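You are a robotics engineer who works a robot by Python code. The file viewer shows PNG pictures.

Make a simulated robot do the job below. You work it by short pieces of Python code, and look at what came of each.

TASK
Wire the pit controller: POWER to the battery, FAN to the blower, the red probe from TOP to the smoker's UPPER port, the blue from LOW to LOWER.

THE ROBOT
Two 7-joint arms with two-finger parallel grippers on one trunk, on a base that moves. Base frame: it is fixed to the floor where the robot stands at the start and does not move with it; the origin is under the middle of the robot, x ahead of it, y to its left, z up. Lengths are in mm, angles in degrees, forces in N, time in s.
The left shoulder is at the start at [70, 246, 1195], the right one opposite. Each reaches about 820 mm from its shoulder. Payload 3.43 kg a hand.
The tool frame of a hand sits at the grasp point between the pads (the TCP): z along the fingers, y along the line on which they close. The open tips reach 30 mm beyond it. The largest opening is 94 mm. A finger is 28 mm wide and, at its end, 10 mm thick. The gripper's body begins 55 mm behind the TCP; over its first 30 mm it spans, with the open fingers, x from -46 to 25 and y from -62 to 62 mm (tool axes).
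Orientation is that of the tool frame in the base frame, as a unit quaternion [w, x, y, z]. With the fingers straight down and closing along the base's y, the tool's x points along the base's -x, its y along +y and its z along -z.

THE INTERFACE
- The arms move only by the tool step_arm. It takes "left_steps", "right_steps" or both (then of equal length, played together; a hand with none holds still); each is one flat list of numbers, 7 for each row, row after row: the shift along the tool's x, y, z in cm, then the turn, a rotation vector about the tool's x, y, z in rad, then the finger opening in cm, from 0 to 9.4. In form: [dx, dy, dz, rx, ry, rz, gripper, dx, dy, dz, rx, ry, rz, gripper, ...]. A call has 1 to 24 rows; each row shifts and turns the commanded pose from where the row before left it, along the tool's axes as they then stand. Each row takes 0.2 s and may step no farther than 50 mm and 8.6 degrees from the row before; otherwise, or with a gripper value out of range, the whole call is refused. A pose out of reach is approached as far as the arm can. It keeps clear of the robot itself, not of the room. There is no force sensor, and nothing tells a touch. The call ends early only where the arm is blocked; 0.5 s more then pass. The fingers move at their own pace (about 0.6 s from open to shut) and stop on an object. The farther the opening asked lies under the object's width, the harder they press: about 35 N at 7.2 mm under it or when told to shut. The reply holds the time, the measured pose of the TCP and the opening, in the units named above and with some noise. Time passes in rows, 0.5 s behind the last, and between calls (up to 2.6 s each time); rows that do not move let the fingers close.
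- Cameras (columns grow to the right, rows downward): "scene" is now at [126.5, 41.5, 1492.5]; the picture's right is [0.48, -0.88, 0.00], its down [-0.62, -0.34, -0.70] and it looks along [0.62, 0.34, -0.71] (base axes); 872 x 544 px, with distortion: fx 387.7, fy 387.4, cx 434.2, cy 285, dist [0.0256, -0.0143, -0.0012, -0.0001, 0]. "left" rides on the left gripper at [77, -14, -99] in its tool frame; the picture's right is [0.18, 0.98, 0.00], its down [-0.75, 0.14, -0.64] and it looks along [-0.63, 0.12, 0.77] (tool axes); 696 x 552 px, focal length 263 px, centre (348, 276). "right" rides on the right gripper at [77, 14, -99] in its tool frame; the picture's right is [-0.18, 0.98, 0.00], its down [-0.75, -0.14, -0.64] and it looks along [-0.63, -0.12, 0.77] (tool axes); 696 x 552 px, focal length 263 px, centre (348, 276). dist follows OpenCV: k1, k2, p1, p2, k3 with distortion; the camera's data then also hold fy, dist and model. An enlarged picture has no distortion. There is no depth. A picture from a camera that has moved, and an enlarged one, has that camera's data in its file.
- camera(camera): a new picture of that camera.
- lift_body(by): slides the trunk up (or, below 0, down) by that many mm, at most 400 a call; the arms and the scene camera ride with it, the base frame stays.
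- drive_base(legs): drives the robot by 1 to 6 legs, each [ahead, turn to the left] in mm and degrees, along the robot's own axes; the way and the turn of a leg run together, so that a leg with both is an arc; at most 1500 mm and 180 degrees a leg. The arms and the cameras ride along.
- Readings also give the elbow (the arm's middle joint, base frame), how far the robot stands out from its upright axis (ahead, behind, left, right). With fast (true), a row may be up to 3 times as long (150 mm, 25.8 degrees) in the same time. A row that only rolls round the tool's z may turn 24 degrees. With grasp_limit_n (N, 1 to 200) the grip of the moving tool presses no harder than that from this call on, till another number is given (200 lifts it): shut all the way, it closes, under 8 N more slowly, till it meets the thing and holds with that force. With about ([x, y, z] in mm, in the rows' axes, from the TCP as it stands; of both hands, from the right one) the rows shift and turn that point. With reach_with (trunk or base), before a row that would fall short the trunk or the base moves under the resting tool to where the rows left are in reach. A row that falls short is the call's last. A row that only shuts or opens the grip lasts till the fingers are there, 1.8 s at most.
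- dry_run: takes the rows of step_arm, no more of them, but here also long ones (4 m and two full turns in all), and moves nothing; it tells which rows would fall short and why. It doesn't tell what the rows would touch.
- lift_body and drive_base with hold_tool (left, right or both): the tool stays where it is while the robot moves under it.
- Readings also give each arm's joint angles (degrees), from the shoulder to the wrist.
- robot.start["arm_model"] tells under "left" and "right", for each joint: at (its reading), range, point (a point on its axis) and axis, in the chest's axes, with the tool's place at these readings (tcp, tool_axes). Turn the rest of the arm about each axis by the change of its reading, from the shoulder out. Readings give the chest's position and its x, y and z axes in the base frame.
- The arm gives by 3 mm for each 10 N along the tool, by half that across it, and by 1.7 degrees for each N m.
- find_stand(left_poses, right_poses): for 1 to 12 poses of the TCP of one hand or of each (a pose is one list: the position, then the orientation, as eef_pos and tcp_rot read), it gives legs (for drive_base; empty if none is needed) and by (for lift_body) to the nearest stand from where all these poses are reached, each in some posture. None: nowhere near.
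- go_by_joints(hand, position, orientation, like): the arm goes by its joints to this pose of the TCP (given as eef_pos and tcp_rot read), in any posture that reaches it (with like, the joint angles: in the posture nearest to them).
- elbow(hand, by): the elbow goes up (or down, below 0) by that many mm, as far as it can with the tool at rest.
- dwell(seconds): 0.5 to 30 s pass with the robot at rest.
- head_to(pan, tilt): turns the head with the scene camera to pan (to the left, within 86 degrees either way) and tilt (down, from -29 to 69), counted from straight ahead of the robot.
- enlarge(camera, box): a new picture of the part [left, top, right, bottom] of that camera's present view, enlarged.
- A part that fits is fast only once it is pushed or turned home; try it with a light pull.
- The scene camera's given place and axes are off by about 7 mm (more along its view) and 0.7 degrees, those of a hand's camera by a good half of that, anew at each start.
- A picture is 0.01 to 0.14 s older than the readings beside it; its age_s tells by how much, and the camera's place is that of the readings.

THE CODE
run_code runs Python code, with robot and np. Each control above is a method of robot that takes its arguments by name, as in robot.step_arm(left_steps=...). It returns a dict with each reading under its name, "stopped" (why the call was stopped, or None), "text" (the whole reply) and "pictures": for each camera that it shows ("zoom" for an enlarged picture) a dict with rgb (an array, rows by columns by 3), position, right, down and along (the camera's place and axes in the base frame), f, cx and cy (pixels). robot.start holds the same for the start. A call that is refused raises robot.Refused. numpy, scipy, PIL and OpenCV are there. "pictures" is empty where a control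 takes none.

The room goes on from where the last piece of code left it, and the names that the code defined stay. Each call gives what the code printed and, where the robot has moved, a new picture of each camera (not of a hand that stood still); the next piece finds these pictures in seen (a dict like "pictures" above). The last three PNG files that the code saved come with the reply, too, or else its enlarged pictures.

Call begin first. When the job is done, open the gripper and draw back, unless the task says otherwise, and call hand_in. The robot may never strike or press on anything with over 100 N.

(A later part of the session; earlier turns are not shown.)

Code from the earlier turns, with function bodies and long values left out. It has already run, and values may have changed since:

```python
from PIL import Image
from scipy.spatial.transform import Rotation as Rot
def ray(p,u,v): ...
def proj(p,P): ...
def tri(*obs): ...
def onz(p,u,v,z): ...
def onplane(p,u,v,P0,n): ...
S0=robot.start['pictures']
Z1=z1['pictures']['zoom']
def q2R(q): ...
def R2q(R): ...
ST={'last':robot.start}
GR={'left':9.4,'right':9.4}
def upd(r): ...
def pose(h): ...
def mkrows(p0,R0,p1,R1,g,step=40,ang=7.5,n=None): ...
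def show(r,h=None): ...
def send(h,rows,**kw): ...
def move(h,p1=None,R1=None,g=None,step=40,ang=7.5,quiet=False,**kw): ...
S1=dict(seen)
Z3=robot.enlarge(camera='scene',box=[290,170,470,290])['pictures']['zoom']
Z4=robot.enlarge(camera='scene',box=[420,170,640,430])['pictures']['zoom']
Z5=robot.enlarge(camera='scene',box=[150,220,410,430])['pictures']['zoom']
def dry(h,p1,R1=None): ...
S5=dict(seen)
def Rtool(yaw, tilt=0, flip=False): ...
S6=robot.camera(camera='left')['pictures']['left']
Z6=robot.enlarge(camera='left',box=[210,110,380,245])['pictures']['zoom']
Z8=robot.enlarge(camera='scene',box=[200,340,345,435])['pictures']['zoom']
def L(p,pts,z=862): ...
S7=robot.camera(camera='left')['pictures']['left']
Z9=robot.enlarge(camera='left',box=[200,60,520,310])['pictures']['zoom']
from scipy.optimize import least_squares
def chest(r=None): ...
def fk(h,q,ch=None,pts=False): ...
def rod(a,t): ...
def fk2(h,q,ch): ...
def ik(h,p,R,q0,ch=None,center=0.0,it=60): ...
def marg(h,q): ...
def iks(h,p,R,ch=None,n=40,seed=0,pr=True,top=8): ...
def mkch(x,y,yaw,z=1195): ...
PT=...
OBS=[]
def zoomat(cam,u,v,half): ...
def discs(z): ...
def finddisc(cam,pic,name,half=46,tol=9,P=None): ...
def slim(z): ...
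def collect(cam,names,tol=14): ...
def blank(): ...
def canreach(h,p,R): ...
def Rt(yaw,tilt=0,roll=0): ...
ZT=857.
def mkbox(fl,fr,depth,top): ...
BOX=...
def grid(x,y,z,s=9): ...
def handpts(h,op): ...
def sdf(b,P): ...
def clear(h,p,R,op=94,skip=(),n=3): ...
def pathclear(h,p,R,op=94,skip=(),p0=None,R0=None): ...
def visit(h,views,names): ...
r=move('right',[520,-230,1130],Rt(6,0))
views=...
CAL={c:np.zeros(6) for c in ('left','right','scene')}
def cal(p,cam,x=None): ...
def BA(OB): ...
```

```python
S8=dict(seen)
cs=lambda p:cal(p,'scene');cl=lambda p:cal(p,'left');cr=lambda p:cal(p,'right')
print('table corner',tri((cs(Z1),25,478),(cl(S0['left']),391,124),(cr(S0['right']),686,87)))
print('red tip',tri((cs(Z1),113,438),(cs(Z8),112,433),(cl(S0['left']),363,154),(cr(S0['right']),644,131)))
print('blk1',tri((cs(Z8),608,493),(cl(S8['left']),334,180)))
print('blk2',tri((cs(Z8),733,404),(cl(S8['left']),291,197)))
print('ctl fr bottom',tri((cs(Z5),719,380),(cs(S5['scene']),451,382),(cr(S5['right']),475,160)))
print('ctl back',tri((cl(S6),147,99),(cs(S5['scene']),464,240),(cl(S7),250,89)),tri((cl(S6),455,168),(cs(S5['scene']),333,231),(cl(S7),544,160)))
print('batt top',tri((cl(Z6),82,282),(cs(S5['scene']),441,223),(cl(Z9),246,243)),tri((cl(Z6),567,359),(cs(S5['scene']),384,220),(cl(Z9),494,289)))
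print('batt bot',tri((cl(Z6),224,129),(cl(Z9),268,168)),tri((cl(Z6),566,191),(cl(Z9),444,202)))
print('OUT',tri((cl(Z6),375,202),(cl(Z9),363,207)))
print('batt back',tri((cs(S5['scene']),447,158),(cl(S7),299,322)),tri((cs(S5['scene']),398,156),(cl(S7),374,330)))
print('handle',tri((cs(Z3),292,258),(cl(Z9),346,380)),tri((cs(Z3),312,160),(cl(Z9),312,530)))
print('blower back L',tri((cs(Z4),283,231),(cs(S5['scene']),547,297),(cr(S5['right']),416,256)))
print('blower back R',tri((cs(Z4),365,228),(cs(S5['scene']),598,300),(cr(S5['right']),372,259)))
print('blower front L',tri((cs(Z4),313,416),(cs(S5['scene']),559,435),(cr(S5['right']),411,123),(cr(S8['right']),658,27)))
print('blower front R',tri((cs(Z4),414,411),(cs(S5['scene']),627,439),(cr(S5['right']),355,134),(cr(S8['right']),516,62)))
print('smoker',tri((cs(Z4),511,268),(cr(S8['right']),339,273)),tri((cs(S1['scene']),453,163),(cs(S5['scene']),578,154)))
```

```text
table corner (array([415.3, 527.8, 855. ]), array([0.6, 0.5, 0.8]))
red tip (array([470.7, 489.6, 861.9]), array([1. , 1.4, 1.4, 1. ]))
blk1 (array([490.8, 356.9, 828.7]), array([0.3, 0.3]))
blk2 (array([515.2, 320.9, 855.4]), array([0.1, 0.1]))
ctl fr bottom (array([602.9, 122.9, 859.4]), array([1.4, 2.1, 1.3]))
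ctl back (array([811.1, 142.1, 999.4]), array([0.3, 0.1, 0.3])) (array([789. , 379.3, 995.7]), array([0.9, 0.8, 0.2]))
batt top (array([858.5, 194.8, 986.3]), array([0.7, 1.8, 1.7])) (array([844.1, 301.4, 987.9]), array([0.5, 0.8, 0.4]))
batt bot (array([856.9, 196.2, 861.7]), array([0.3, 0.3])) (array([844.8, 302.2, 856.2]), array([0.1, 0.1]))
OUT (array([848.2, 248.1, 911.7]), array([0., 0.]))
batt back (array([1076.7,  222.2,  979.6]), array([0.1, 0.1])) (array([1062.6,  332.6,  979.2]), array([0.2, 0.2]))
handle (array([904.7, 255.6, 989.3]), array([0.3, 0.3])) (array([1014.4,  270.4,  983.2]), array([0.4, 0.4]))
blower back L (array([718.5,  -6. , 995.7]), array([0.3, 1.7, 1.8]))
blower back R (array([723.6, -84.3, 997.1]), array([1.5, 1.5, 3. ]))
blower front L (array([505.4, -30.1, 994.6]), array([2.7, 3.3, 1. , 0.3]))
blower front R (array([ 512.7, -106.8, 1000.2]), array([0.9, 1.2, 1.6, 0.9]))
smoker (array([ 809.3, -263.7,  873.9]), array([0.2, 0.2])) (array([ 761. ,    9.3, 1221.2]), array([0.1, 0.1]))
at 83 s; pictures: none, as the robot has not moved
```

```python
ZT=859.
BOX=dict(ctl=mkbox((578,355),(600,121),213,998),batt=mkbox((843,303),(857,194),222,986),smoker=mkbox((771,6),(818,-268),212,1218),blower=mkbox((504,-29),(512,-108),216,997))
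BOX['table']=mkbox((415,527),(520,-372),640,ZT);BOX['table']['c'][2]=ZT-20;BOX['table']['h'][2]=20
BOX['wall']=mkbox((1050,700),(1180,-450),100,2000)
print('park right');o=iks('right',[400,-280,1130],Rt(6,0))
ch=mkch(260,85,6.3)
for tl in (0,15,30):
    print('handle',tl);o=iks('left',[955,262,1020],Rt(7.3,tl),ch,top=4)
for tl in (0,15,30):
    print('yellow',tl);o=iks('left',[920,135,885],Rt(-15,tl),ch,top=4)
print('on ctl');o=iks('left',[700,250,1160],Rt(7.3,15),ch,top=4)
```

```text
park right
[112.0, 101.0, 96.0, 135.0, 48.0, 146.0, 159.0] marg 9 elb [ 158. -471. 1187.]
[55.0, 111.0, 146.0, 135.0, -24.0, -120.0, 73.0] marg 1 elb [ 122. -461. 1266.]
[146.0, 102.0, 64.0, 135.0, 31.0, 163.0, 146.0] marg 1 elb [ 174. -468. 1157.]
[146.0, 102.0, 64.0, 135.0, -3.0, -163.0, 113.0] marg 1 elb [ 174. -468. 1157.]
[-65.0, 79.0, -87.0, 135.0, -14.0, -147.0, 97.0] marg 1 elb [ 159. -471. 1185.]
[-34.0, 78.0, -116.0, 135.0, -3.0, -163.0, 113.0] marg 1 elb [ 174. -468. 1157.]
handle 0
handle 15
[90.0, 6.0, 92.0, 38.0, -72.0, -94.0, 62.0] marg 29 elb [ 591.  372. 1196.]
[98.0, 5.0, 70.0, 38.0, -54.0, -86.0, 58.0] marg 28 elb [ 590.  368. 1224.]
[104.0, 2.0, 51.0, 38.0, -36.0, -78.0, 53.0] marg 25 elb [ 588.  355. 1247.]
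[80.0, 3.0, 122.0, 38.0, -96.0, -106.0, 63.0] marg 25 elb [ 590.  360. 1159.]
handle 30
[88.0, 18.0, 91.0, 62.0, -91.0, -82.0, 73.0] marg 41 elb [ 578.  431. 1187.]
[98.0, 17.0, 73.0, 62.0, -80.0, -72.0, 72.0] marg 40 elb [ 578.  425. 1229.]
[110.0, 11.0, 51.0, 62.0, 85.0, 58.0, -144.0] marg 28 elb [ 575.  401. 1276.]
[116.0, 5.0, 37.0, 62.0, -50.0, -50.0, 62.0] marg 28 elb [ 571.  374. 1301.]
yellow 0
yellow 15
[74.0, -6.0, 99.0, 34.0, -90.0, -81.0, 43.0] marg 17 elb [ 582.  308. 1121.]
[68.0, -8.0, 117.0, 34.0, -105.0, -87.0, 43.0] marg 15 elb [ 576.  301. 1102.]
[91.0, -11.0, 47.0, 34.0, -40.0, -63.0, 36.0] marg 12 elb [ 589.  291. 1178.]
[63.0, -11.0, 133.0, 34.0, 6.0, 91.0, 167.0] marg 5 elb [ 569.  290. 1088.]
yellow 30
[72.0, 7.0, 94.0, 58.0, -106.0, -66.0, 55.0] marg 30 elb [ 577.  375. 1106.]
[61.0, 5.0, 114.0, 58.0, -119.0, -76.0, 51.0] marg 28 elb [ 560.  362. 1063.]
[91.0, 3.0, 59.0, 59.0, 73.0, 47.0, -148.0] marg 24 elb [ 593.  357. 1185.]
[82.0, 6.0, 75.0, 59.0, 56.0, 57.0, -153.0] marg 19 elb [ 588.  372. 1148.]
on ctl
[119.0, 43.0, 85.0, 114.0, -44.0, -109.0, 107.0] marg 30 elb [ 487.  534. 1305.]
[143.0, 37.0, 59.0, 114.0, -39.0, -88.0, 92.0] marg 27 elb [ 447.  507. 1382.]
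[147.0, 34.0, 54.0, 114.0, 95.0, 83.0, -139.0] marg 23 elb [ 437.  496. 1399.]
[103.0, 42.0, 101.0, 114.0, 49.0, 124.0, -150.0] marg 22 elb [ 508.  534. 1254.]
at 83 s; pictures: none, as the robot has not moved
```

```python
for p,R in (([520,-480,1130],Rt(-30,10)),([480,-520,1130],Rt(-45,15))):
    print(p);o=iks('right',p,R,top=6)
print(ST['last']['right_joint angles'])
```

```text
[520, -480, 1130]
[87.0, 97.0, 112.0, 97.0, -49.0, -126.0, 79.0] marg 35 elb [ 174. -470. 1206.]
[150.0, 4.0, -56.0, 97.0, 48.0, -66.0, -12.0] marg 20 elb [ 312. -206. 1435.]
[131.0, -6.0, -73.0, 97.0, -146.0, 82.0, 111.0] marg 17 elb [ 374. -155. 1379.]
[93.0, -6.0, -107.0, 97.0, -131.0, 126.0, 82.0] marg 17 elb [ 438. -147. 1218.]
[87.0, -4.0, -112.0, 97.0, 149.0, -135.0, -3.0] marg 15 elb [ 440. -156. 1192.]
[161.0, 13.0, -47.0, 97.0, 25.0, -61.0, 1.0] marg 9 elb [ 268. -252. 1451.]
[480, -520, 1130]
[90.0, 106.0, 109.0, 102.0, -55.0, -122.0, 87.0] marg 38 elb [ 128. -470. 1204.]
[86.0, 0.0, -112.0, 102.0, -125.0, 129.0, 88.0] marg 23 elb [ 441. -175. 1185.]
[148.0, 2.0, -64.0, 102.0, 55.0, -60.0, -12.0] marg 22 elb [ 317. -198. 1432.]
[135.0, -3.0, -74.0, 102.0, -144.0, 71.0, 123.0] marg 20 elb [ 360. -171. 1396.]
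[126.0, -5.0, -81.0, 102.0, 88.0, -80.0, -20.0] marg 18 elb [ 387. -158. 1362.]
[48.0, 117.0, 136.0, 102.0, -51.0, -99.0, 75.0] marg 11 elb [ 112. -454. 1285.]
[160.4, 49.0, 22.6, 108.4, 95.3, 87.1, -172.5]
at 83 s; pictures: none, as the robot has not moved
```

```python
dry('right',[480,-500,1140],Rt(-45,15))
r=move('right',[480,-500,1140],Rt(-45,15))
print(pathclear('left',[500,340,1140],Rt(7,15)));dry('left',[500,340,1140],Rt(7,15))
r=move('left',[500,340,1140],Rt(7,15))
print(r['stands out'])
```

```text
right hand would fall short: row 2, 3 (row 2: joint 1, 7 at its end (1 is at the shoulder); short by 97.0 mm and 16.0 degrees; another posture of the arm reaches the last pose; with reach_with the robot looks for a place from which the rows are in reach)
right [ 536.1 -312.2 1126.9] z [0.146, -0.079, -0.986] y [0.227, 0.973, -0.044] open 94.0 J [171.0, 78.0, 24.0, 113.0, 60.0, 115.0, -172.0] elb [218.0, -458.0, 1259.0]
(68.8, 'body', 'ctl')
every row is in reach
left [ 498.9  342.4 1142.1] z [0.258, 0.028, -0.966] y [-0.12, 0.993, -0.004] open 94.3 J [148.0, 54.0, 47.0, 117.0, -44.0, -89.0, 78.0] elb [182.0, 544.0, 1343.0]
[505.0, 272.0, 546.0, 599.0]
at 86 s; pictures: scene, right, left
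```

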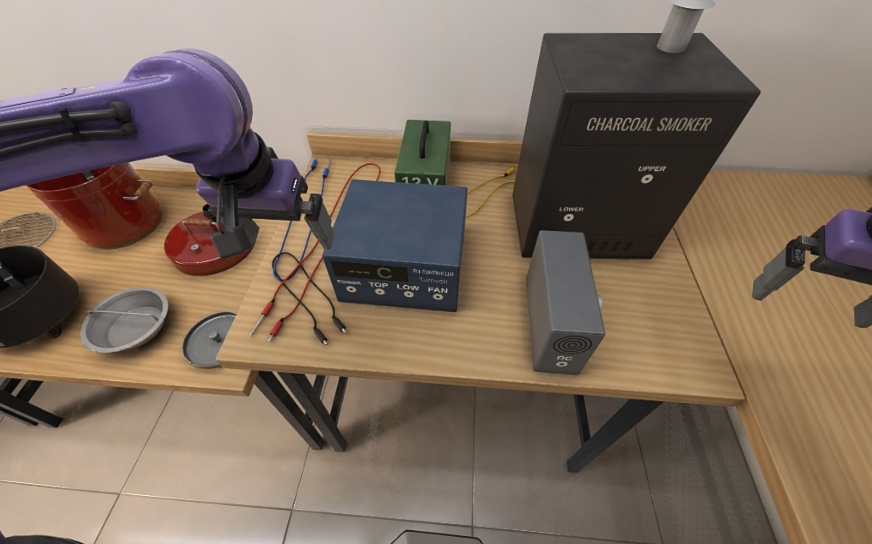

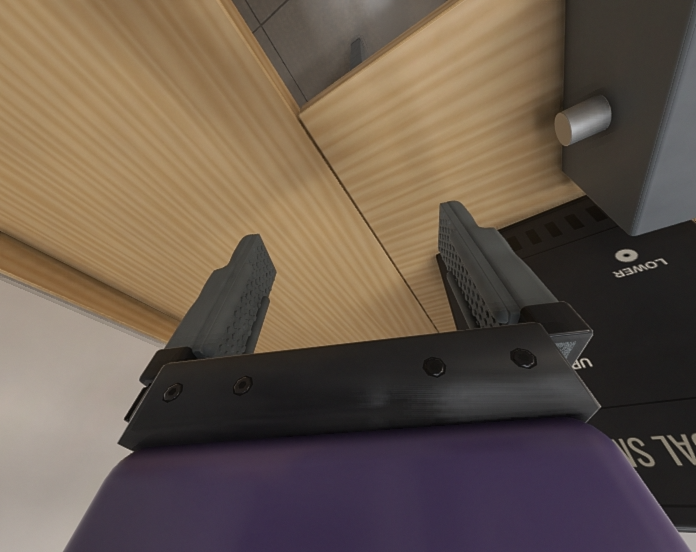

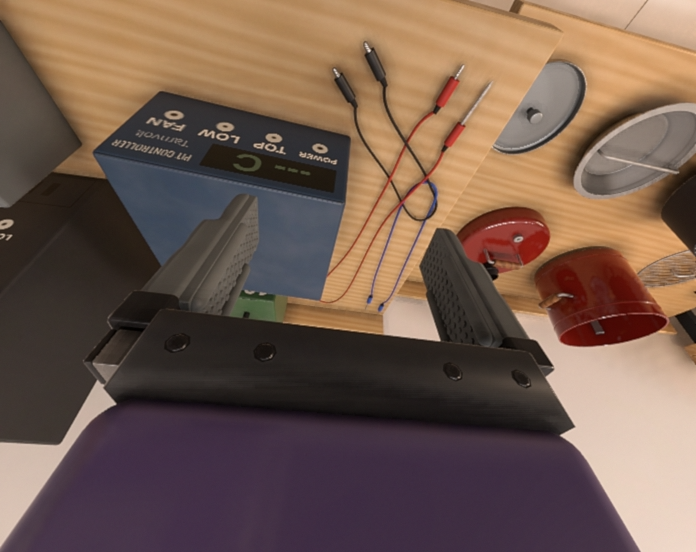

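```python
def gbj(h,p,R,like=None):
    kw={} if like is None else dict(like=[float(x) for x in like])
    r=upd(robot.go_by_joints(hand=h,position=[float(x) for x in p],orientation=[float(x) for x in R2q(R)],**kw));show(r,h);return r
r=gbj('right',[480,-520,1160],Rt(-45,15),[90,106,109,102,-55,-122,87])
print(r['text'])
```

```text
right [ 481.2 -520.2 1160.4] z [0.179, -0.179, -0.967] y [0.708, 0.706, -0.0] open 94.0 J [96.0, 104.0, 109.0, 100.0, -51.0, -131.0, 92.0] elb [140.0, -472.0, 1205.0]
clock: 91.7
left_eef_pos: [499.0, 342.6, 1142.3]
left_tcp_rot: [0.131, -0.06, 0.99, 0.006]
left_opening: 94.3
left_joint angles: [146.9, 54.7, 47.8, 117.0, -45.7, -89.2, 78.1]
left_elbow: [186.4, 541.9, 1344.9]
right_eef_pos: [481.2, -520.2, 1160.4]
right_tcp_rot: [0.118, 0.38, 0.916, -0.049]
right_opening: 94.0
right_joint angles: [95.9, 103.5, 108.7, 99.5, -50.7, -131.1, 91.8]
right_elbow: [140.3, -471.5, 1205.1]
trunk travel left (down, up): [-775.0, 65.0]
robot x, y, heading: [53.9, 57.9, 6.3]
stands out: [505.0, 272.0, 548.0, 673.0]
chest position: [53.9, 54.9, 1199.7]
chest axes: [[0.9937, 0.112, -0.0002], [-0.112, 0.9937, 0.0001], [0.0002, -0.0001, 1.0]]
head pan, tilt: [5.0, 52.0]
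at 92 s; pictures: scene, right
```

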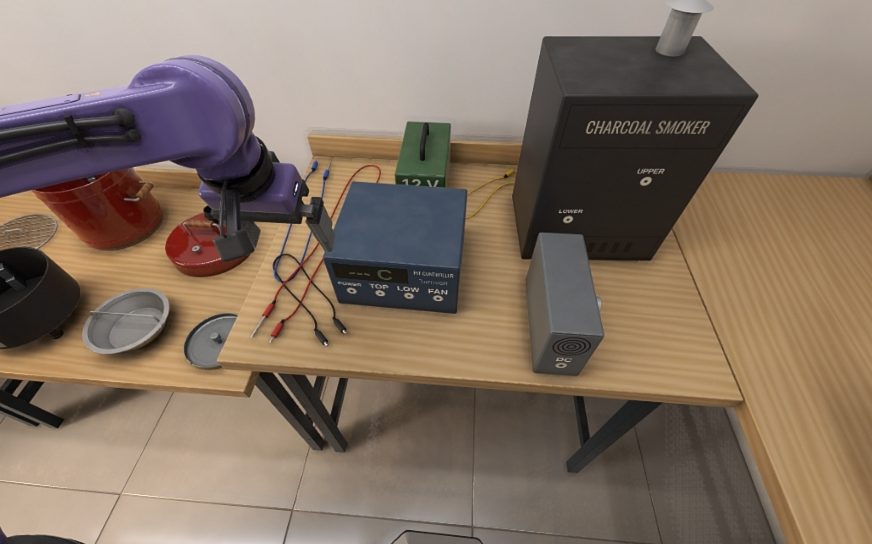

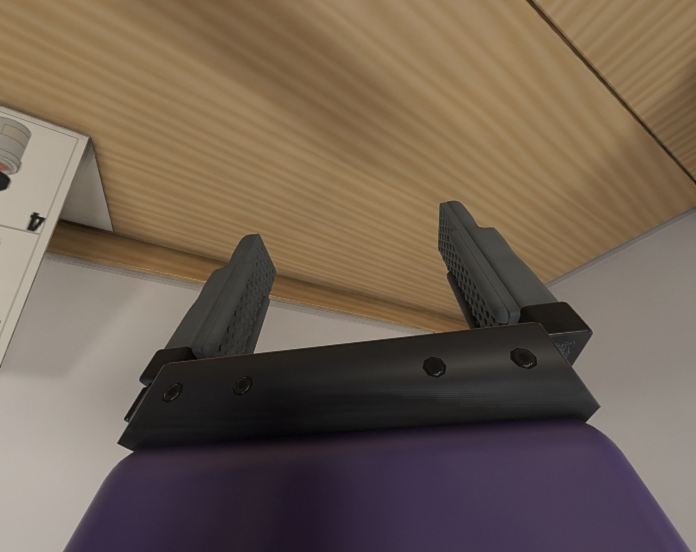

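```python
r=upd(robot.head_to(pan=-86,tilt=35))
```

```text
at 94 s; pictures: scene
```

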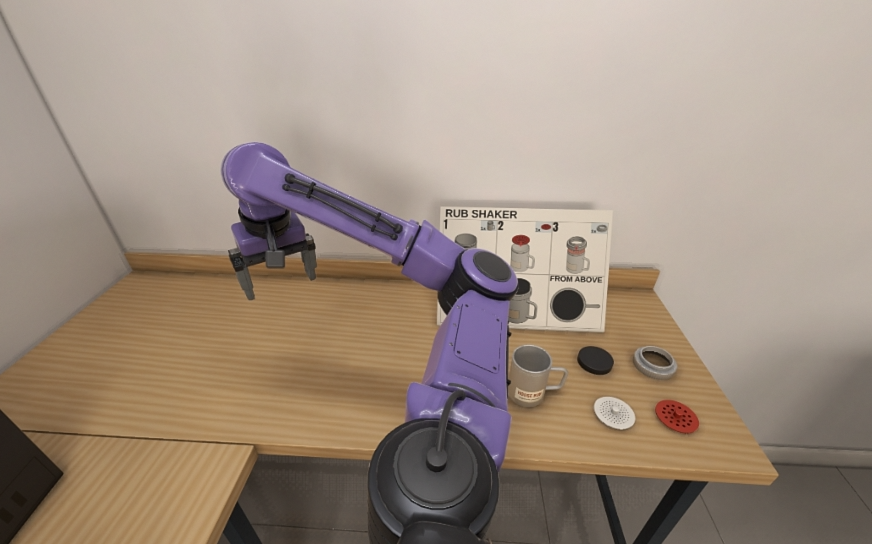

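```python
r=upd(robot.head_to(pan=8,tilt=55))
r=upd(robot.drive_base(legs=[[205,0]]));print(r['robot x, y, heading'],r['chest position'],r['stopped']);show(r)
```

```text
[247.9, 77.5, 6.7] [246.2, 78.7, 1199.4] None
left [ 690.6  367.8 1145.1] z [0.259, 0.028, -0.966] y [-0.126, 0.992, -0.005] open 94.3 J [147.0, 55.0, 48.0, 117.0, -46.0, -89.0, 78.0] elb [382.0, 568.0, 1342.0]
right [ 678.8 -494.6 1161.7] z [0.184, -0.178, -0.967] y [0.702, 0.712, 0.002] open 94.0 J [95.0, 104.0, 109.0, 100.0, -51.0, -131.0, 92.0] elb [340.0, -448.0, 1208.0]
at 98 s; pictures: scene, right, left
```

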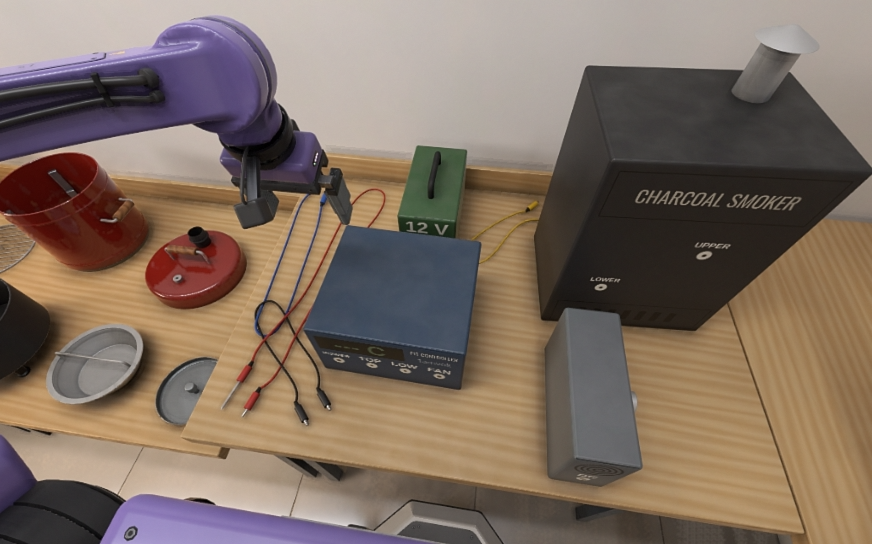

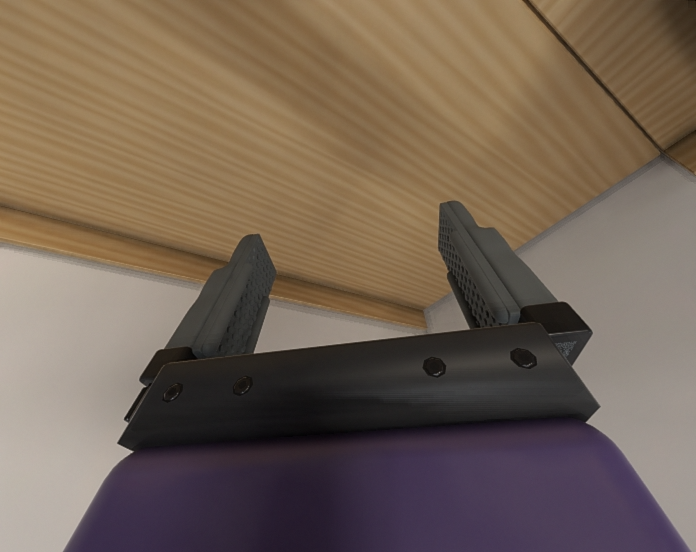

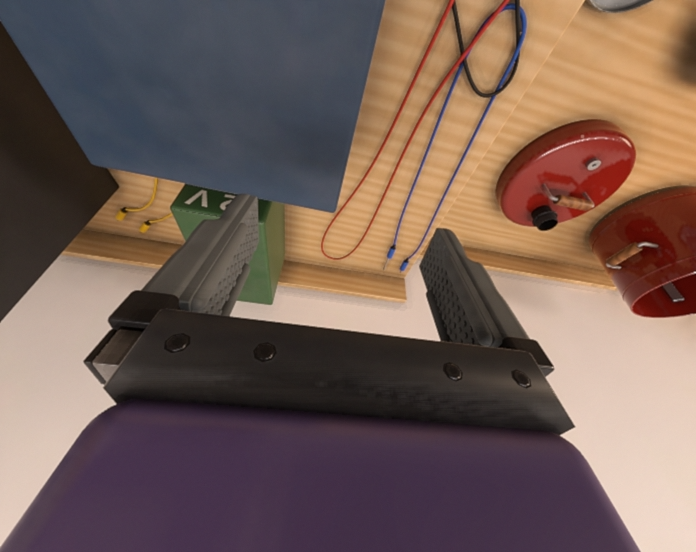

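```python
def go(h,p,R=None,g=None,mc=10,skip=(),settle=0.0,**kw):
    p0,R0=pose(h);R=R0 if R is None else R
    c=pathclear(h,p,R,op=10*(GR[h] if g is None else max(g,GR[h])),skip=skip)
    if c[0]<mc: raise Exception(f'too near {c}')
    if not canreach(h,np.array(p,float),R):
        t=dry(h,p,R)['text']
        if 'short' in t: raise Exception('unreachable')
    r=move(h,p,R,g,quiet=True,**kw)
    if settle and not r['stopped']: r=upd(robot.dwell(seconds=settle))
    if 'out of reach' in r['text']: print(r['text'])
    show(r,h);return r
def snap(cam): return cal(robot.camera(camera=cam)['pictures'][cam],cam)
def zoomP(cam,P,half=60,pic=None):
    pic=pic or snap(cam);u,v=proj(pic,P);return cal(zoomat(cam,u,v,half),cam)
def save(name,*pics,rot=False):
    ims=[np.rot90(p['rgb'],2) if rot else p['rgb'] for p in pics];H=max(i.shape[0] for i in ims)
    Image.fromarray(np.hstack([np.pad(i,((0,H-i.shape[0]),(0,0),(0,0))) for i in ims])).save(name)
go('left',[900,360,1080],Rt(-40,20),settle=1)
A1=zoomP('left',[960,263,1000],110)
go('left',[915,257,1075],Rt(7.3,20),settle=1)
A2=zoomP('left',[960,263,1000],110)
```

```text
left [ 903.3  360.1 1079.2] z [0.26, -0.213, -0.942] y [0.638, 0.77, 0.002] open 94.3 J [108.0, 30.0, 66.0, 60.0, -39.0, -80.0, 0.0] elb [528.0, 484.0, 1269.0]
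left [ 914.4  256.7 1074.5] z [0.34, 0.031, -0.94] y [-0.12, 0.993, -0.011] open 94.3 J [115.0, 11.0, 53.0, 61.0, -45.0, -73.0, 62.0] elb [551.0, 396.0, 1309.0]
at 104 s; pictures: scene, left, 252_zoom.png, 256_zoom.png
```

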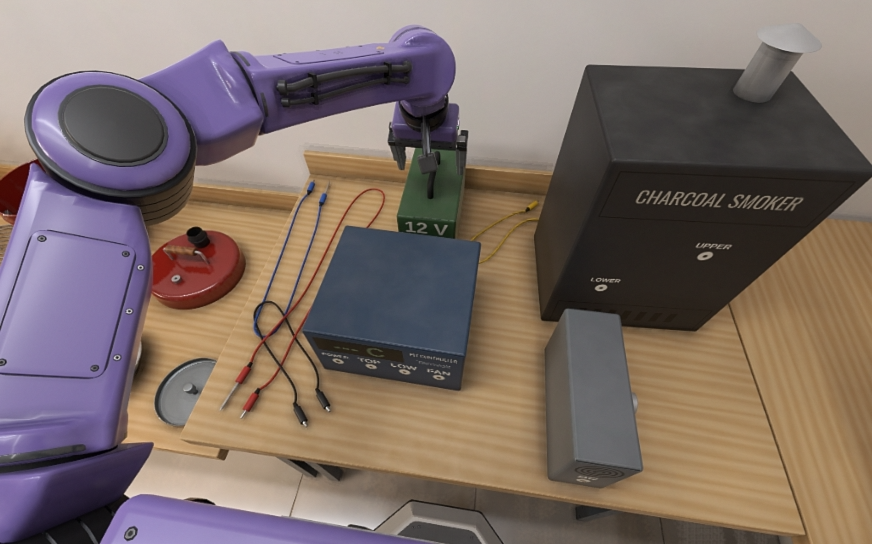

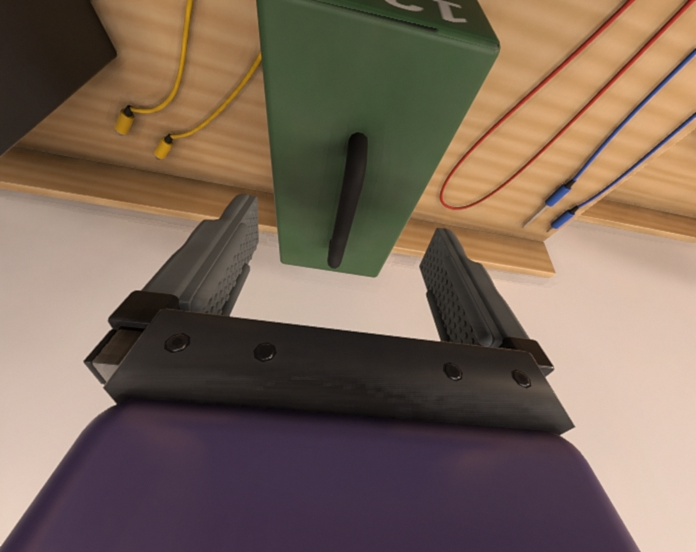

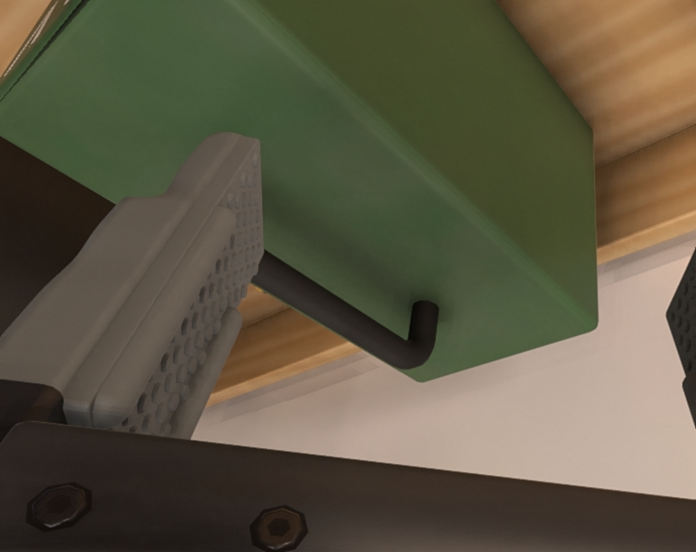

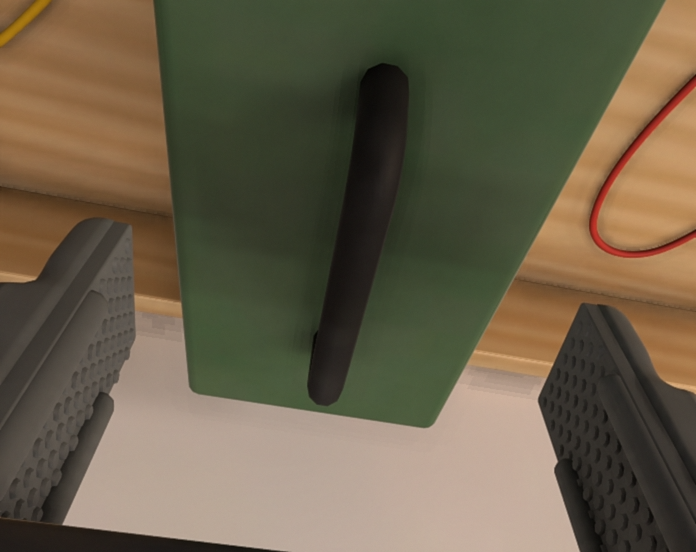

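```python
B1=cl(seen['left'])
print('back corner L',tri((A1,597,328),(A2,432,428)),'R',tri((A1,419,381),(A2,190,391)))
print('foot back',tri((A1,425,309),(A2,328,343)),'corner',tri((A1,416,357),(A2,324,392)))
def plane2(p,a,b):
    o,d1=ray(p,*a);_,d2=ray(p,*b);n=np.cross(d1,d2);return o,n/np.linalg.norm(n)
o,n=plane2(A2,(378,150),(334,350))
for uv in [(270,273),(340,315),(395,346)]: print('bar',onplane(A1,*uv,o,n))
print('front foot',onz(A2,384,82,984),'dia',np.linalg.norm(onz(A2,338,250,1006)-onz(A2,379,258,1006)))
p,R=pose('left')
def intool(h,pic,u,v,axis,val,pr=None):
    p,R=pr or pose(h);return R.T@(onplane(pic,u,v,p+R[:,axis]*val,R[:,axis])-p)
for uv in [(131,224),(135,338)]: print(intool('left',A2,*uv,1,-47.1))
for uv in [(583,304),(539,400)]: print(intool('left',A2,*uv,1,47.1))
print('rail',onz(B1,200,184,859),onz(B1,430,228,859))
```

```text
back corner L (array([1050.7,  327.6,  989.2]), array([0.8, 0.8])) R (array([1065.9,  221.1,  987.8]), array([1., 1.]))
foot back (array([1004.3,  267.4,  991.3]), array([1.3, 1.3])) corner (array([1002. ,  267.4, 1015.2]), array([0.4, 0.4]))
bar [ 930.4  257.7 1016.9]
bar [ 961.2  262.  1016.7]
bar [ 989.5  265.9 1015.8]
front foot [907.7 255.3 984. ] dia 11.67170539980495
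[ 15.8 -47.1  26.8]
[-10.8 -47.1  26.9]
[14.8 47.1 28.1]
[-11.6  47.1  27.8]
rail [1120.8   88.2  859. ] [1084.3  428.1  859. ]
at 104 s; pictures: none, as the robot has not moved
```

```python
def err(h,p,R):
    a,B=pose(h);return np.array(p)-a,np.degrees(Rot.from_matrix(R@B.T).as_rotvec())
def fine(h,p,R,tol=0.5,n=4,pr=False,**kw):
    for i in range(n):
        e,a=err(h,p,R)
        if pr:print('e',e,np.round(a,2).tolist())
        if np.linalg.norm(e)<tol and np.linalg.norm(a)<0.3:break
        p0,R0=pose(h);rows=mkrows(p0,R0,np.array(p,float),R,GR[h],step=15)+[[0]*6+[GR[h]]]*2
        r=send(h,rows,**kw)
        if r['stopped']:break
    e,a=err(h,p,R);print('fine',h,pose(h)[0],'e',e,np.round(a,2).tolist(),'open',ST['last'][h+'_opening'])
Rh=Rt(7.4,20);bar=np.array([955,261.2,1016.3]);ph=bar-Rh[:,2]*12
go('left',ph-Rh[:,2]*45,Rh,g=5.0)
fine('left',ph-Rh[:,2]*45,Rh,pr=True)
for i in range(3):
    r=upd(robot.dwell(seconds=0.5));print(err('left',ph-Rh[:,2]*45,Rh))
```

```text
left [ 934.8  256.8 1069.4] z [0.334, 0.053, -0.941] y [-0.131, 0.991, 0.01] open 50.3 J [111.0, 6.0, 53.0, 50.0, -43.0, -76.0, 59.0] elb [566.0, 376.0, 1287.0]
e [0.9 1.9 0.5] [-0.51, -0.3, -0.15]
e [-0.5  0.1  1.8] [0.15, 0.22, -0.14]
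e [-0.7 -0.7 -2.6] [0.26, 0.23, -0.12]
e [ 0.3 -1.6  1.6] [-0.28, 0.17, 0.37]
fine left [ 935.6  257.2 1069.3] e [0.1 1.5 0.6] [-0.18, -0.27, -0.09] open 50.3
(array([-0. ,  1.6,  0.9]), array([-0.1, -0.4, -0.1]))
(array([-0. ,  1.6,  0.9]), array([-0.1, -0.4, -0.1]))
(array([-0. ,  1.5,  0.9]), array([-0.2, -0.3, -0.1]))
at 109 s; pictures: scene, left
```

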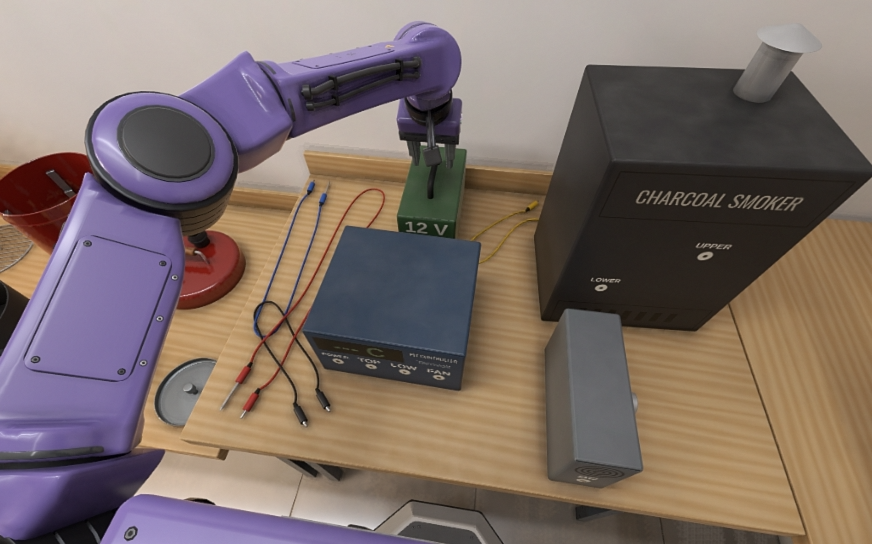

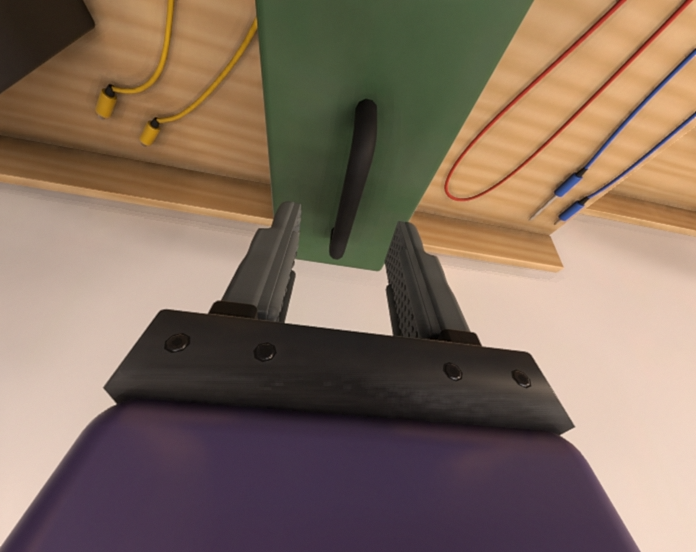

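```python
np.set_printoptions(precision=2)
def nudge(h,d=(0,0,0),rv=(0,0,0),n=1,hold=0,**kw):
    p,R=pose(h)
    row=list(R.T@np.array(d,float)/10/n)+list(R.T@np.radians(rv)/n)+[GR[h]]
    return send(h,[row]*n+[[0]*6+[GR[h]]]*hold,**kw)
p0,R0=pose('left')
def log(tag,h='left'):
    p,R=pose(h);r=ST['last'];print(tag,p-p0,np.degrees(Rot.from_matrix(R@R0.T).as_rotvec()),r[h+'_joint angles'],r['chest position'],r['clock'])
for i in range(3): nudge('left');log('0')
for i in range(5): nudge('left',(0,0,1));log('+z')
for i in range(5): nudge('left',(0,0,-1));log('-z')
for i in range(4): nudge('left',(0,1,0));log('+y')
for i in range(4): nudge('left',(0,-1,0));log('-y')
blank()
```

```text
0 [0. 0. 0.] [0. 0. 0.] [111.6, 6.9, 52.9, 50.8, -42.4, -75.4, 58.8] [248.2, 78.6, 1200.3] 109.4
0 [0. 0. 0.] [0. 0. 0.] [111.6, 6.9, 52.9, 50.8, -42.4, -75.4, 58.8] [248.2, 78.6, 1200.3] 109.7
0 [0. 0. 0.] [0. 0. 0.] [111.6, 6.9, 52.9, 50.8, -42.4, -75.4, 58.8] [248.2, 78.6, 1200.3] 110.5
+z [-1.   2.3  0.6] [0. 0. 0.] [111.6, 7.0, 52.9, 50.9, -42.4, -75.4, 58.8] [248.2, 78.6, 1200.3] 110.8
+z [0.4 2.1 2.2] [-0.12  0.11 -0.02] [111.8, 7.0, 52.9, 50.7, -42.2, -75.7, 58.7] [248.2, 78.6, 1200.3] 111.3
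+z [0.5 2.  2.5] [0. 0. 0.] [111.8, 7.0, 52.9, 50.7, -42.2, -75.7, 58.7] [248.2, 78.6, 1200.3] 111.7
+z [-1.2  2.1  4.5] [0. 0. 0.] [112.1, 7.2, 52.9, 51.1, -42.1, -75.7, 58.9] [248.1, 78.6, 1200.3] 112.6
+z [-0.9  1.7  4.8] [-0.12  0.11 -0.02] [112.0, 7.0, 52.9, 50.8, -42.0, -75.9, 58.8] [248.1, 78.6, 1200.3] 113.1
-z [-0.7  0.6  4.2] [0. 0. 0.] [112.0, 7.0, 52.9, 50.8, -42.0, -75.8, 58.8] [248.1, 78.6, 1200.3] 113.6
-z [-2.3  1.6  3.7] [-0.12  0.11 -0.02] [112.1, 7.2, 52.7, 51.4, -42.2, -75.5, 58.9] [248.2, 78.6, 1200.3] 114.1
-z [-0.6  2.1  2.8] [0. 0. 0.] [112.0, 7.2, 52.7, 51.4, -42.2, -75.3, 58.9] [248.1, 78.6, 1200.3] 114.7
-z [0.5 3.3 1.1] [-0.12  0.11 -0.02] [111.8, 7.1, 52.7, 51.0, -42.2, -75.3, 58.6] [248.3, 78.7, 1200.3] 115.3
-z [-1.   2.6  1.8] [0. 0. 0.] [111.8, 7.1, 52.6, 51.0, -42.2, -75.3, 58.7] [248.1, 78.6, 1200.3] 115.7
+y [0.9 3.5 1.6] [-0.12  0.11 -0.02] [111.6, 7.0, 52.7, 50.6, -42.1, -75.4, 58.5] [248.1, 78.6, 1200.3] 116.3
+y [-1.1  3.5  0.3] [0. 0. 0.] [111.8, 7.3, 52.6, 51.1, -42.3, -75.1, 58.6] [248.1, 78.6, 1200.3] 116.8
+y [1.2 5.6 1.6] [0. 0. 0.] [111.8, 7.3, 52.6, 50.8, -42.1, -75.3, 58.3] [248.1, 78.6, 1200.3] 117.4
+y [0.3 6.  2.7] [0. 0. 0.] [111.8, 7.4, 52.6, 50.9, -42.1, -75.3, 58.3] [248.2, 78.6, 1200.3] 117.8
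-y [0.2 6.2 2.7] [0. 0. 0.] [111.8, 7.4, 52.6, 50.9, -42.1, -75.2, 58.3] [248.2, 78.6, 1200.3] 118.1
-y [1.  4.  1.1] [-0.12  0.11 -0.02] [111.5, 7.0, 52.6, 50.2, -41.9, -75.5, 58.1] [248.2, 78.5, 1200.3] 118.7
-y [0.5 3.1 1.6] [0. 0. 0.] [111.6, 6.9, 52.5, 50.4, -42.0, -75.3, 58.3] [248.2, 78.6, 1200.3] 119.3
-y [0.9 2.4 0.3] [0. 0. 0.] [111.7, 7.0, 52.5, 50.7, -42.0, -75.2, 58.4] [248.2, 78.6, 1200.3] 119.8
at 120 s; pictures: scene, blank.png
```

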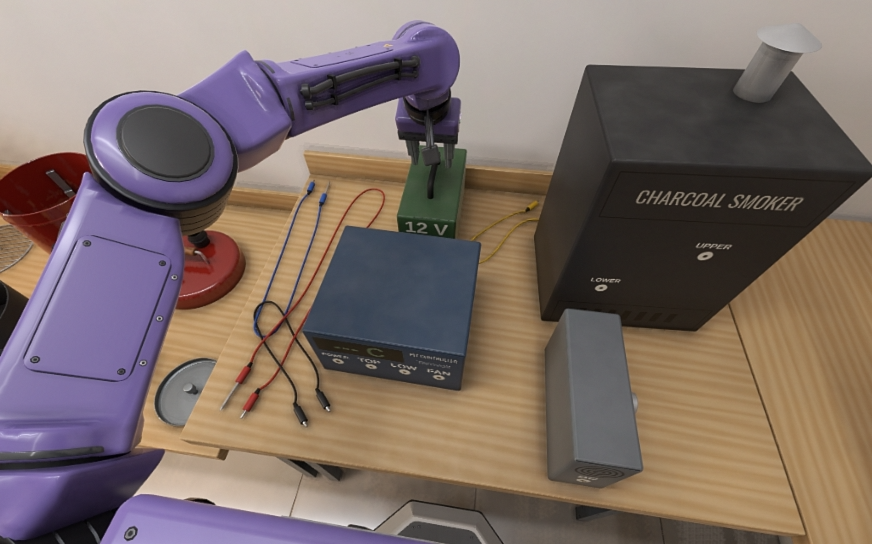

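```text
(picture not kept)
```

```python
def log(tag,h='left'):
    p,R=pose(h);r=ST['last'];print(tag,p-p0,np.degrees(Rot.from_matrix(R@R0.T).as_rotvec()),r['clock'])
p0,R0=pose('left')
for s in (0.05,0.2,0.45):
    for i in range(4): nudge('left',(0,0,s));log(f'+z{s}')
for i in range(3): nudge('left',(0,0,-2),n=10);log('-z 2 in 10')
for i in range(3): nudge('left',(0,0,1),n=1,hold=3);log('+z 1 hold')
blank()
```

```text
+z0.05 [0.  0.1 0.1] [0. 0. 0.] 120.1
+z0.05 [ 0.1 -0.2 -0.2] [-0.12  0.11 -0.02] 120.3
+z0.05 [ 0.1 -0.2 -0.2] [-0.12  0.11 -0.02] 120.6
+z0.05 [ 0.1 -0.2 -0.2] [-0.12  0.11 -0.02] 120.9
+z0.2 [ 0.2 -0.3  0.4] [-0.12  0.11 -0.02] 121.4
+z0.2 [-0.2 -1.4  2.5] [-0.12  0.11 -0.02] 121.7
+z0.2 [-0.2 -1.4  2.6] [0. 0. 0.] 122.0
+z0.2 [-0.2 -1.4  2.6] [0. 0. 0.] 122.3
+z0.45 [-0.2 -1.4  2.6] [0. 0. 0.] 122.6
+z0.45 [-0.2 -1.4  2.6] [0. 0. 0.] 122.9
+z0.45 [-0.1 -0.7  3.4] [-0.12  0.11 -0.02] 123.6
+z0.45 [-1.1 -0.2  4.2] [0. 0. 0.] 124.4
-z 2 in 10 [-0.4  0.4  0.4] [0. 0. 0.] 126.4
-z 2 in 10 [-1.6  0.7 -1.1] [-0.12  0.11 -0.02] 128.6
-z 2 in 10 [-1.3  1.1 -2.9] [0. 0. 0.] 130.8
+z 1 hold [-1.   1.3 -2.9] [-0.12  0.11 -0.02] 131.7
+z 1 hold [-0.5 -0.4 -2.3] [-0.12  0.11 -0.02] 132.5
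+z 1 hold [-0.6  1.  -0.8] [-0.12  0.11 -0.02] 133.4
at 133 s; pictures: scene, blank.png
```

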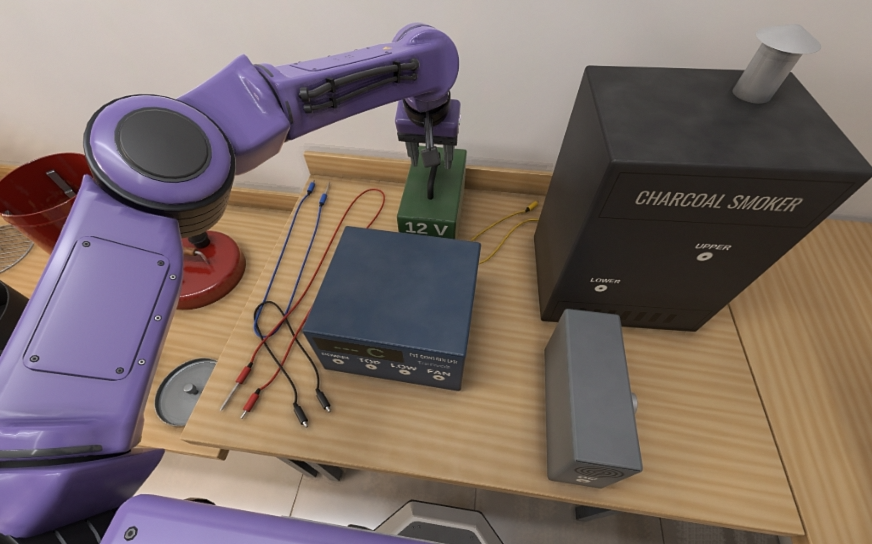

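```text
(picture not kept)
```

```python
CMD={h:list(pose(h)) for h in ('left','right')}
def resync(h=None):
    for hh in ([h] if h else ['left','right']): CMD[hh]=list(pose(hh))
def blend(h,k=0.35):
    p,R=pose(h);c,C=CMD[h];CMD[h]=[c+k*(p-c),C@Rot.from_rotvec(k*Rot.from_matrix(C.T@R).as_rotvec()).as_matrix()]
def send(h,rows,free=True,**kw):
    r=None
    for i in range(0,len(rows),24):
        part=rows[i:i+24]
        r=upd(robot.step_arm(**{h+'_steps':[float(x) for row in part for x in row]},**kw))
        c,C=CMD[h]
        for row in part:
            c=c+C@np.array(row[:3])*10;C=C@Rot.from_rotvec(row[3:6]).as_matrix()
        CMD[h]=[c,C]
        if r['stopped'] or 'out of reach' in r['text']:
            print('STOP',r['stopped'],[l for l in r['text'].split('\n') if 'reach' in l or 'block' in l]);resync(h);return r
    if free: blend(h)
    return r
def move(h,p1=None,R1=None,g=None,step=40,ang=7.5,quiet=False,hold=0,**kw):
    p0,R0=CMD[h]
    if p1 is None:p1=p0
    if R1 is None:R1=R0
    if g is not None:GR[h]=g
    r=send(h,mkrows(p0,R0,np.array(p1,float),R1,GR[h],step,ang)+[[0]*6+[GR[h]]]*hold,**kw)
    if not quiet: show(r,h)
    return r
def nudge(h,d=(0,0,0),rv=(0,0,0),n=1,hold=0,**kw):
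    p,R=CMD[h]
    row=list(R.T@np.array(d,float)/10/n)+list(R.T@np.radians(rv)/n)+[GR[h]]
    return send(h,[row]*n+[[0]*6+[GR[h]]]*hold,**kw)
def grip(h,g,n=2,**kw):
    GR[h]=g;r=send(h,[[0]*6+[g]]*n,free=False,**kw);print('opening',r[h+'_opening']);return r
def lag(h):
    p,R=pose(h);c,C=CMD[h];print('pos',p,'lag',c-p,np.degrees(Rot.from_matrix(C@R.T).as_rotvec()),'open',ST['last'][h+'_opening']);return c-p
def gbj(h,p,R,like=None):
    kw={} if like is None else dict(like=[float(x) for x in like])
    r=upd(robot.go_by_joints(hand=h,position=[float(x) for x in p],orientation=[float(x) for x in R2q(R)],**kw));show(r,h);resync(h);return r
def drive(legs,**kw):
    r=upd(robot.drive_base(legs=legs,**kw));print('base',r['robot x, y, heading'],r['stopped']);r=upd(robot.dwell(seconds=0.8));resync();show(r);return r
BOX['batt']=mkbox((843,303),(857,194),209,988)
move('left',ph-Rh[:,2]*20,Rh,step=15)
move('left',ph,Rh,step=8);lag('left')
grip('left',0,3);lag('left')
G0=snap('scene')
for i in range(2):
    nudge('left',(0,0,3),n=2,hold=2,free=False);lag('left')
```

```text
left [ 944.4  258.  1046.7] z [0.343, 0.042, -0.938] y [-0.129, 0.992, -0.003] open 50.3 J [108.0, 6.0, 54.0, 48.0, -45.0, -73.0, 58.0] elb [570.0, 372.0, 1272.0]
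left [ 951.2  259.1 1026.7] z [0.343, 0.04, -0.939] y [-0.129, 0.992, -0.005] open 50.3 J [105.0, 5.0, 53.0, 45.0, -45.0, -71.0, 56.0] elb [575.0, 365.0, 1260.0]
pos [ 951.2  259.1 1026.7] lag [-0.18  1.02  0.57] [ 0.16  0.15 -0.01] open 50.3
opening 12.0
pos [ 949.4  261.3 1028. ] lag [ 1.62 -1.18 -0.73] [0.03 0.14 0.09] open 12.0
pos [ 949.4  261.3 1028.1] lag [ 1.62 -1.18  2.17] [0.13 0.01 0.22] open 12.0
pos [ 949.4  261.3 1028.1] lag [ 1.62 -1.18  5.17] [0.11 0.01 0.34] open 11.9
at 138 s; pictures: scene, left
```

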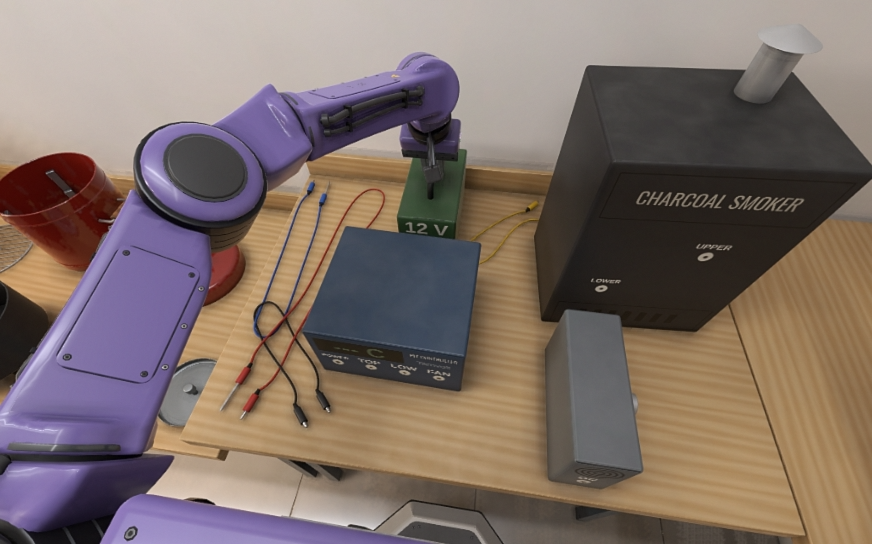

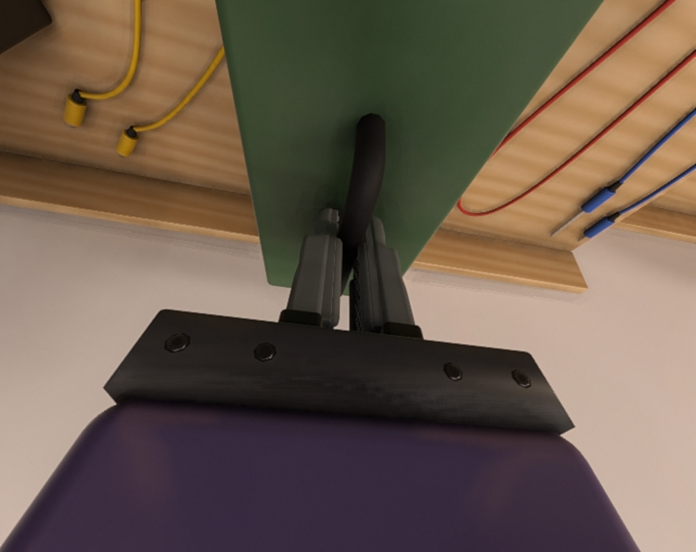

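```python
for i in range(4):
    nudge('left',(0,0,2),n=2,hold=2,free=False);l=lag('left')
    if l[2]>11.5:break
blank()
```

```text
pos [ 949.4  261.3 1028.1] lag [ 1.62 -1.18  7.17] [ 0.12 -0.22  0.34] open 11.9
pos [ 949.4  261.3 1028.2] lag [ 1.62 -1.18  9.07] [ 0.13 -0.33  0.33] open 11.9
pos [ 949.5  261.3 1028.2] lag [ 1.52 -1.18 11.07] [ 0.16 -0.44  0.22] open 11.9
pos [ 949.5  261.3 1028.2] lag [ 1.52 -1.18 13.07] [ 0.28 -0.56  0.25] open 11.7
at 142 s; pictures: scene, blank.png
```

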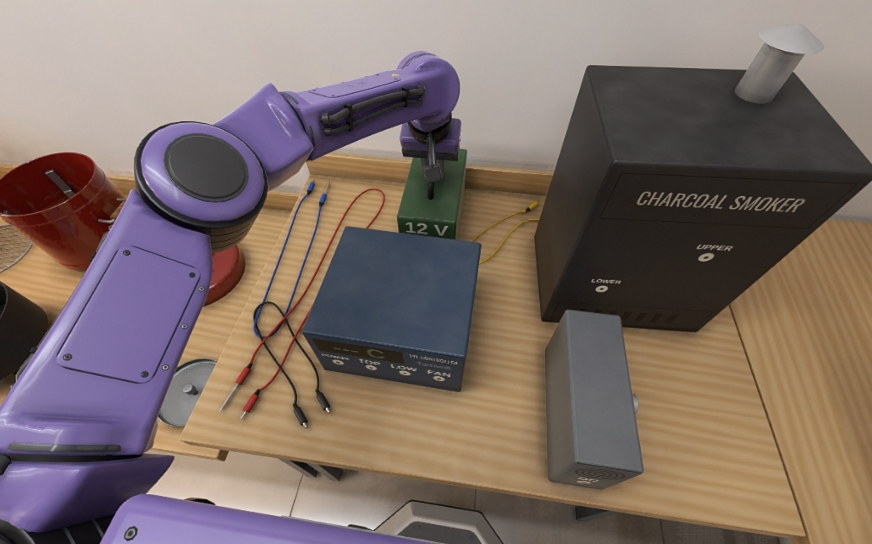

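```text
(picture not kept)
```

```python
nudge('left',(-1.5,1.2,-4),n=2,hold=2,free=False);lag('left')
nudge('left',(0,3,0),n=2,hold=2,free=False);lag('left')
nudge('left',(0,-3,0),n=2,hold=1,free=False);lag('left')
nudge('left',(4,0.5,0),n=2,hold=2,free=False);lag('left')
nudge('left',(-4,-0.5,-9),n=3,hold=2,free=False);lag('left')
blank()
```

```text
pos [ 949.5  261.3 1028.3] lag [0.02 0.02 8.97] [ 0.28 -0.56  0.25] open 11.7
pos [ 949.5  261.4 1028.4] lag [0.02 2.92 8.87] [ 0.37 -0.31  0.26] open 11.7
pos [ 949.6  261.2 1029.8] lag [-0.08  0.12  7.47] [ 0.38 -0.42  0.26] open 11.7
pos [ 949.6  261.1 1029.9] lag [3.92 0.72 7.37] [ 0.3  -0.68  0.13] open 11.7
pos [ 949.6  261.1 1030. ] lag [-0.08  0.22 -1.73] [ 0.25 -0.21  0.24] open 11.7
at 147 s; pictures: scene, blank.png
```

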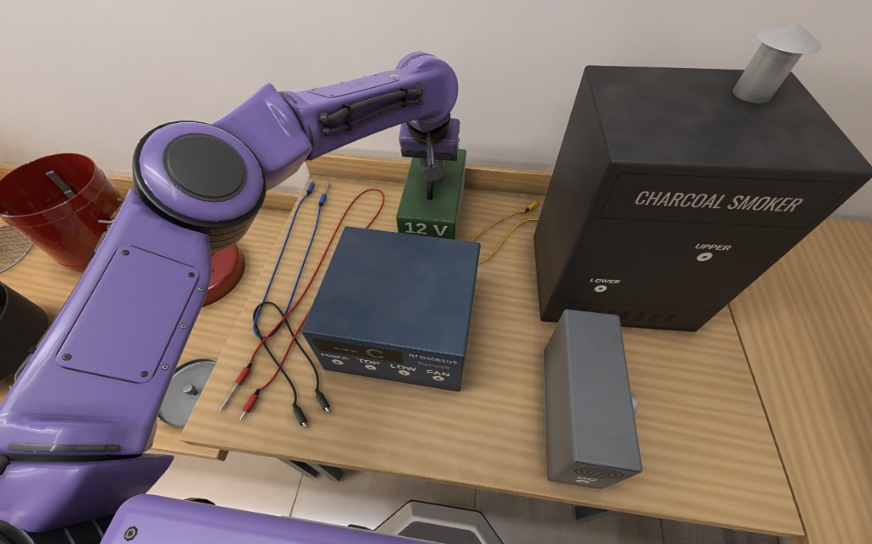

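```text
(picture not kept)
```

```python
grip('left',5.0,2)
move('left',ph-Rh[:,2]*60,Rh,step=20)
GV=[]
for p,R in [([850,250,1060],Rt(7,0)),([850,330,1050],Rt(-45,5)),([835,180,1060],Rt(50,0))]:
    try:
        go('left',p,R,g=9.4,settle=1)
    except Exception as e: print(e);continue
    pic=snap('left');z=zoomP('left',[835,248,930],100,pic);GV.append((pic,z))
```

```text
opening 49.6
left [ 928.2  257.9 1086. ] z [0.339, 0.039, -0.94] y [-0.127, 0.992, -0.004] open 49.6 J [114.0, 9.0, 54.0, 54.0, -42.0, -76.0, 60.0] elb [560.0, 383.0, 1302.0]
left [ 850.1  248.5 1061.1] z [-0.002, 0.004, -1.0] y [-0.124, 0.992, 0.004] open 94.1 J [115.0, 11.0, 54.0, 60.0, -26.0, -94.0, 66.0] elb [551.0, 397.0, 1301.0]
left [ 848.6  327.6 1048.3] z [0.061, -0.057, -0.997] y [0.705, 0.709, 0.002] open 94.1 J [109.0, 28.0, 65.0, 69.0, -40.0, -92.0, 11.0] elb [533.0, 473.0, 1272.0]
left [ 834.6  180.4 1060.4] z [-0.004, -0.002, -1.0] y [-0.764, 0.645, 0.002] open 94.1 J [119.0, 2.0, 48.0, 61.0, -17.0, -88.0, 110.0] elb [554.0, 350.0, 1320.0]
at 159 s; pictures: scene, left, 331_zoom.png, 335_zoom.png, 339_zoom.png
```

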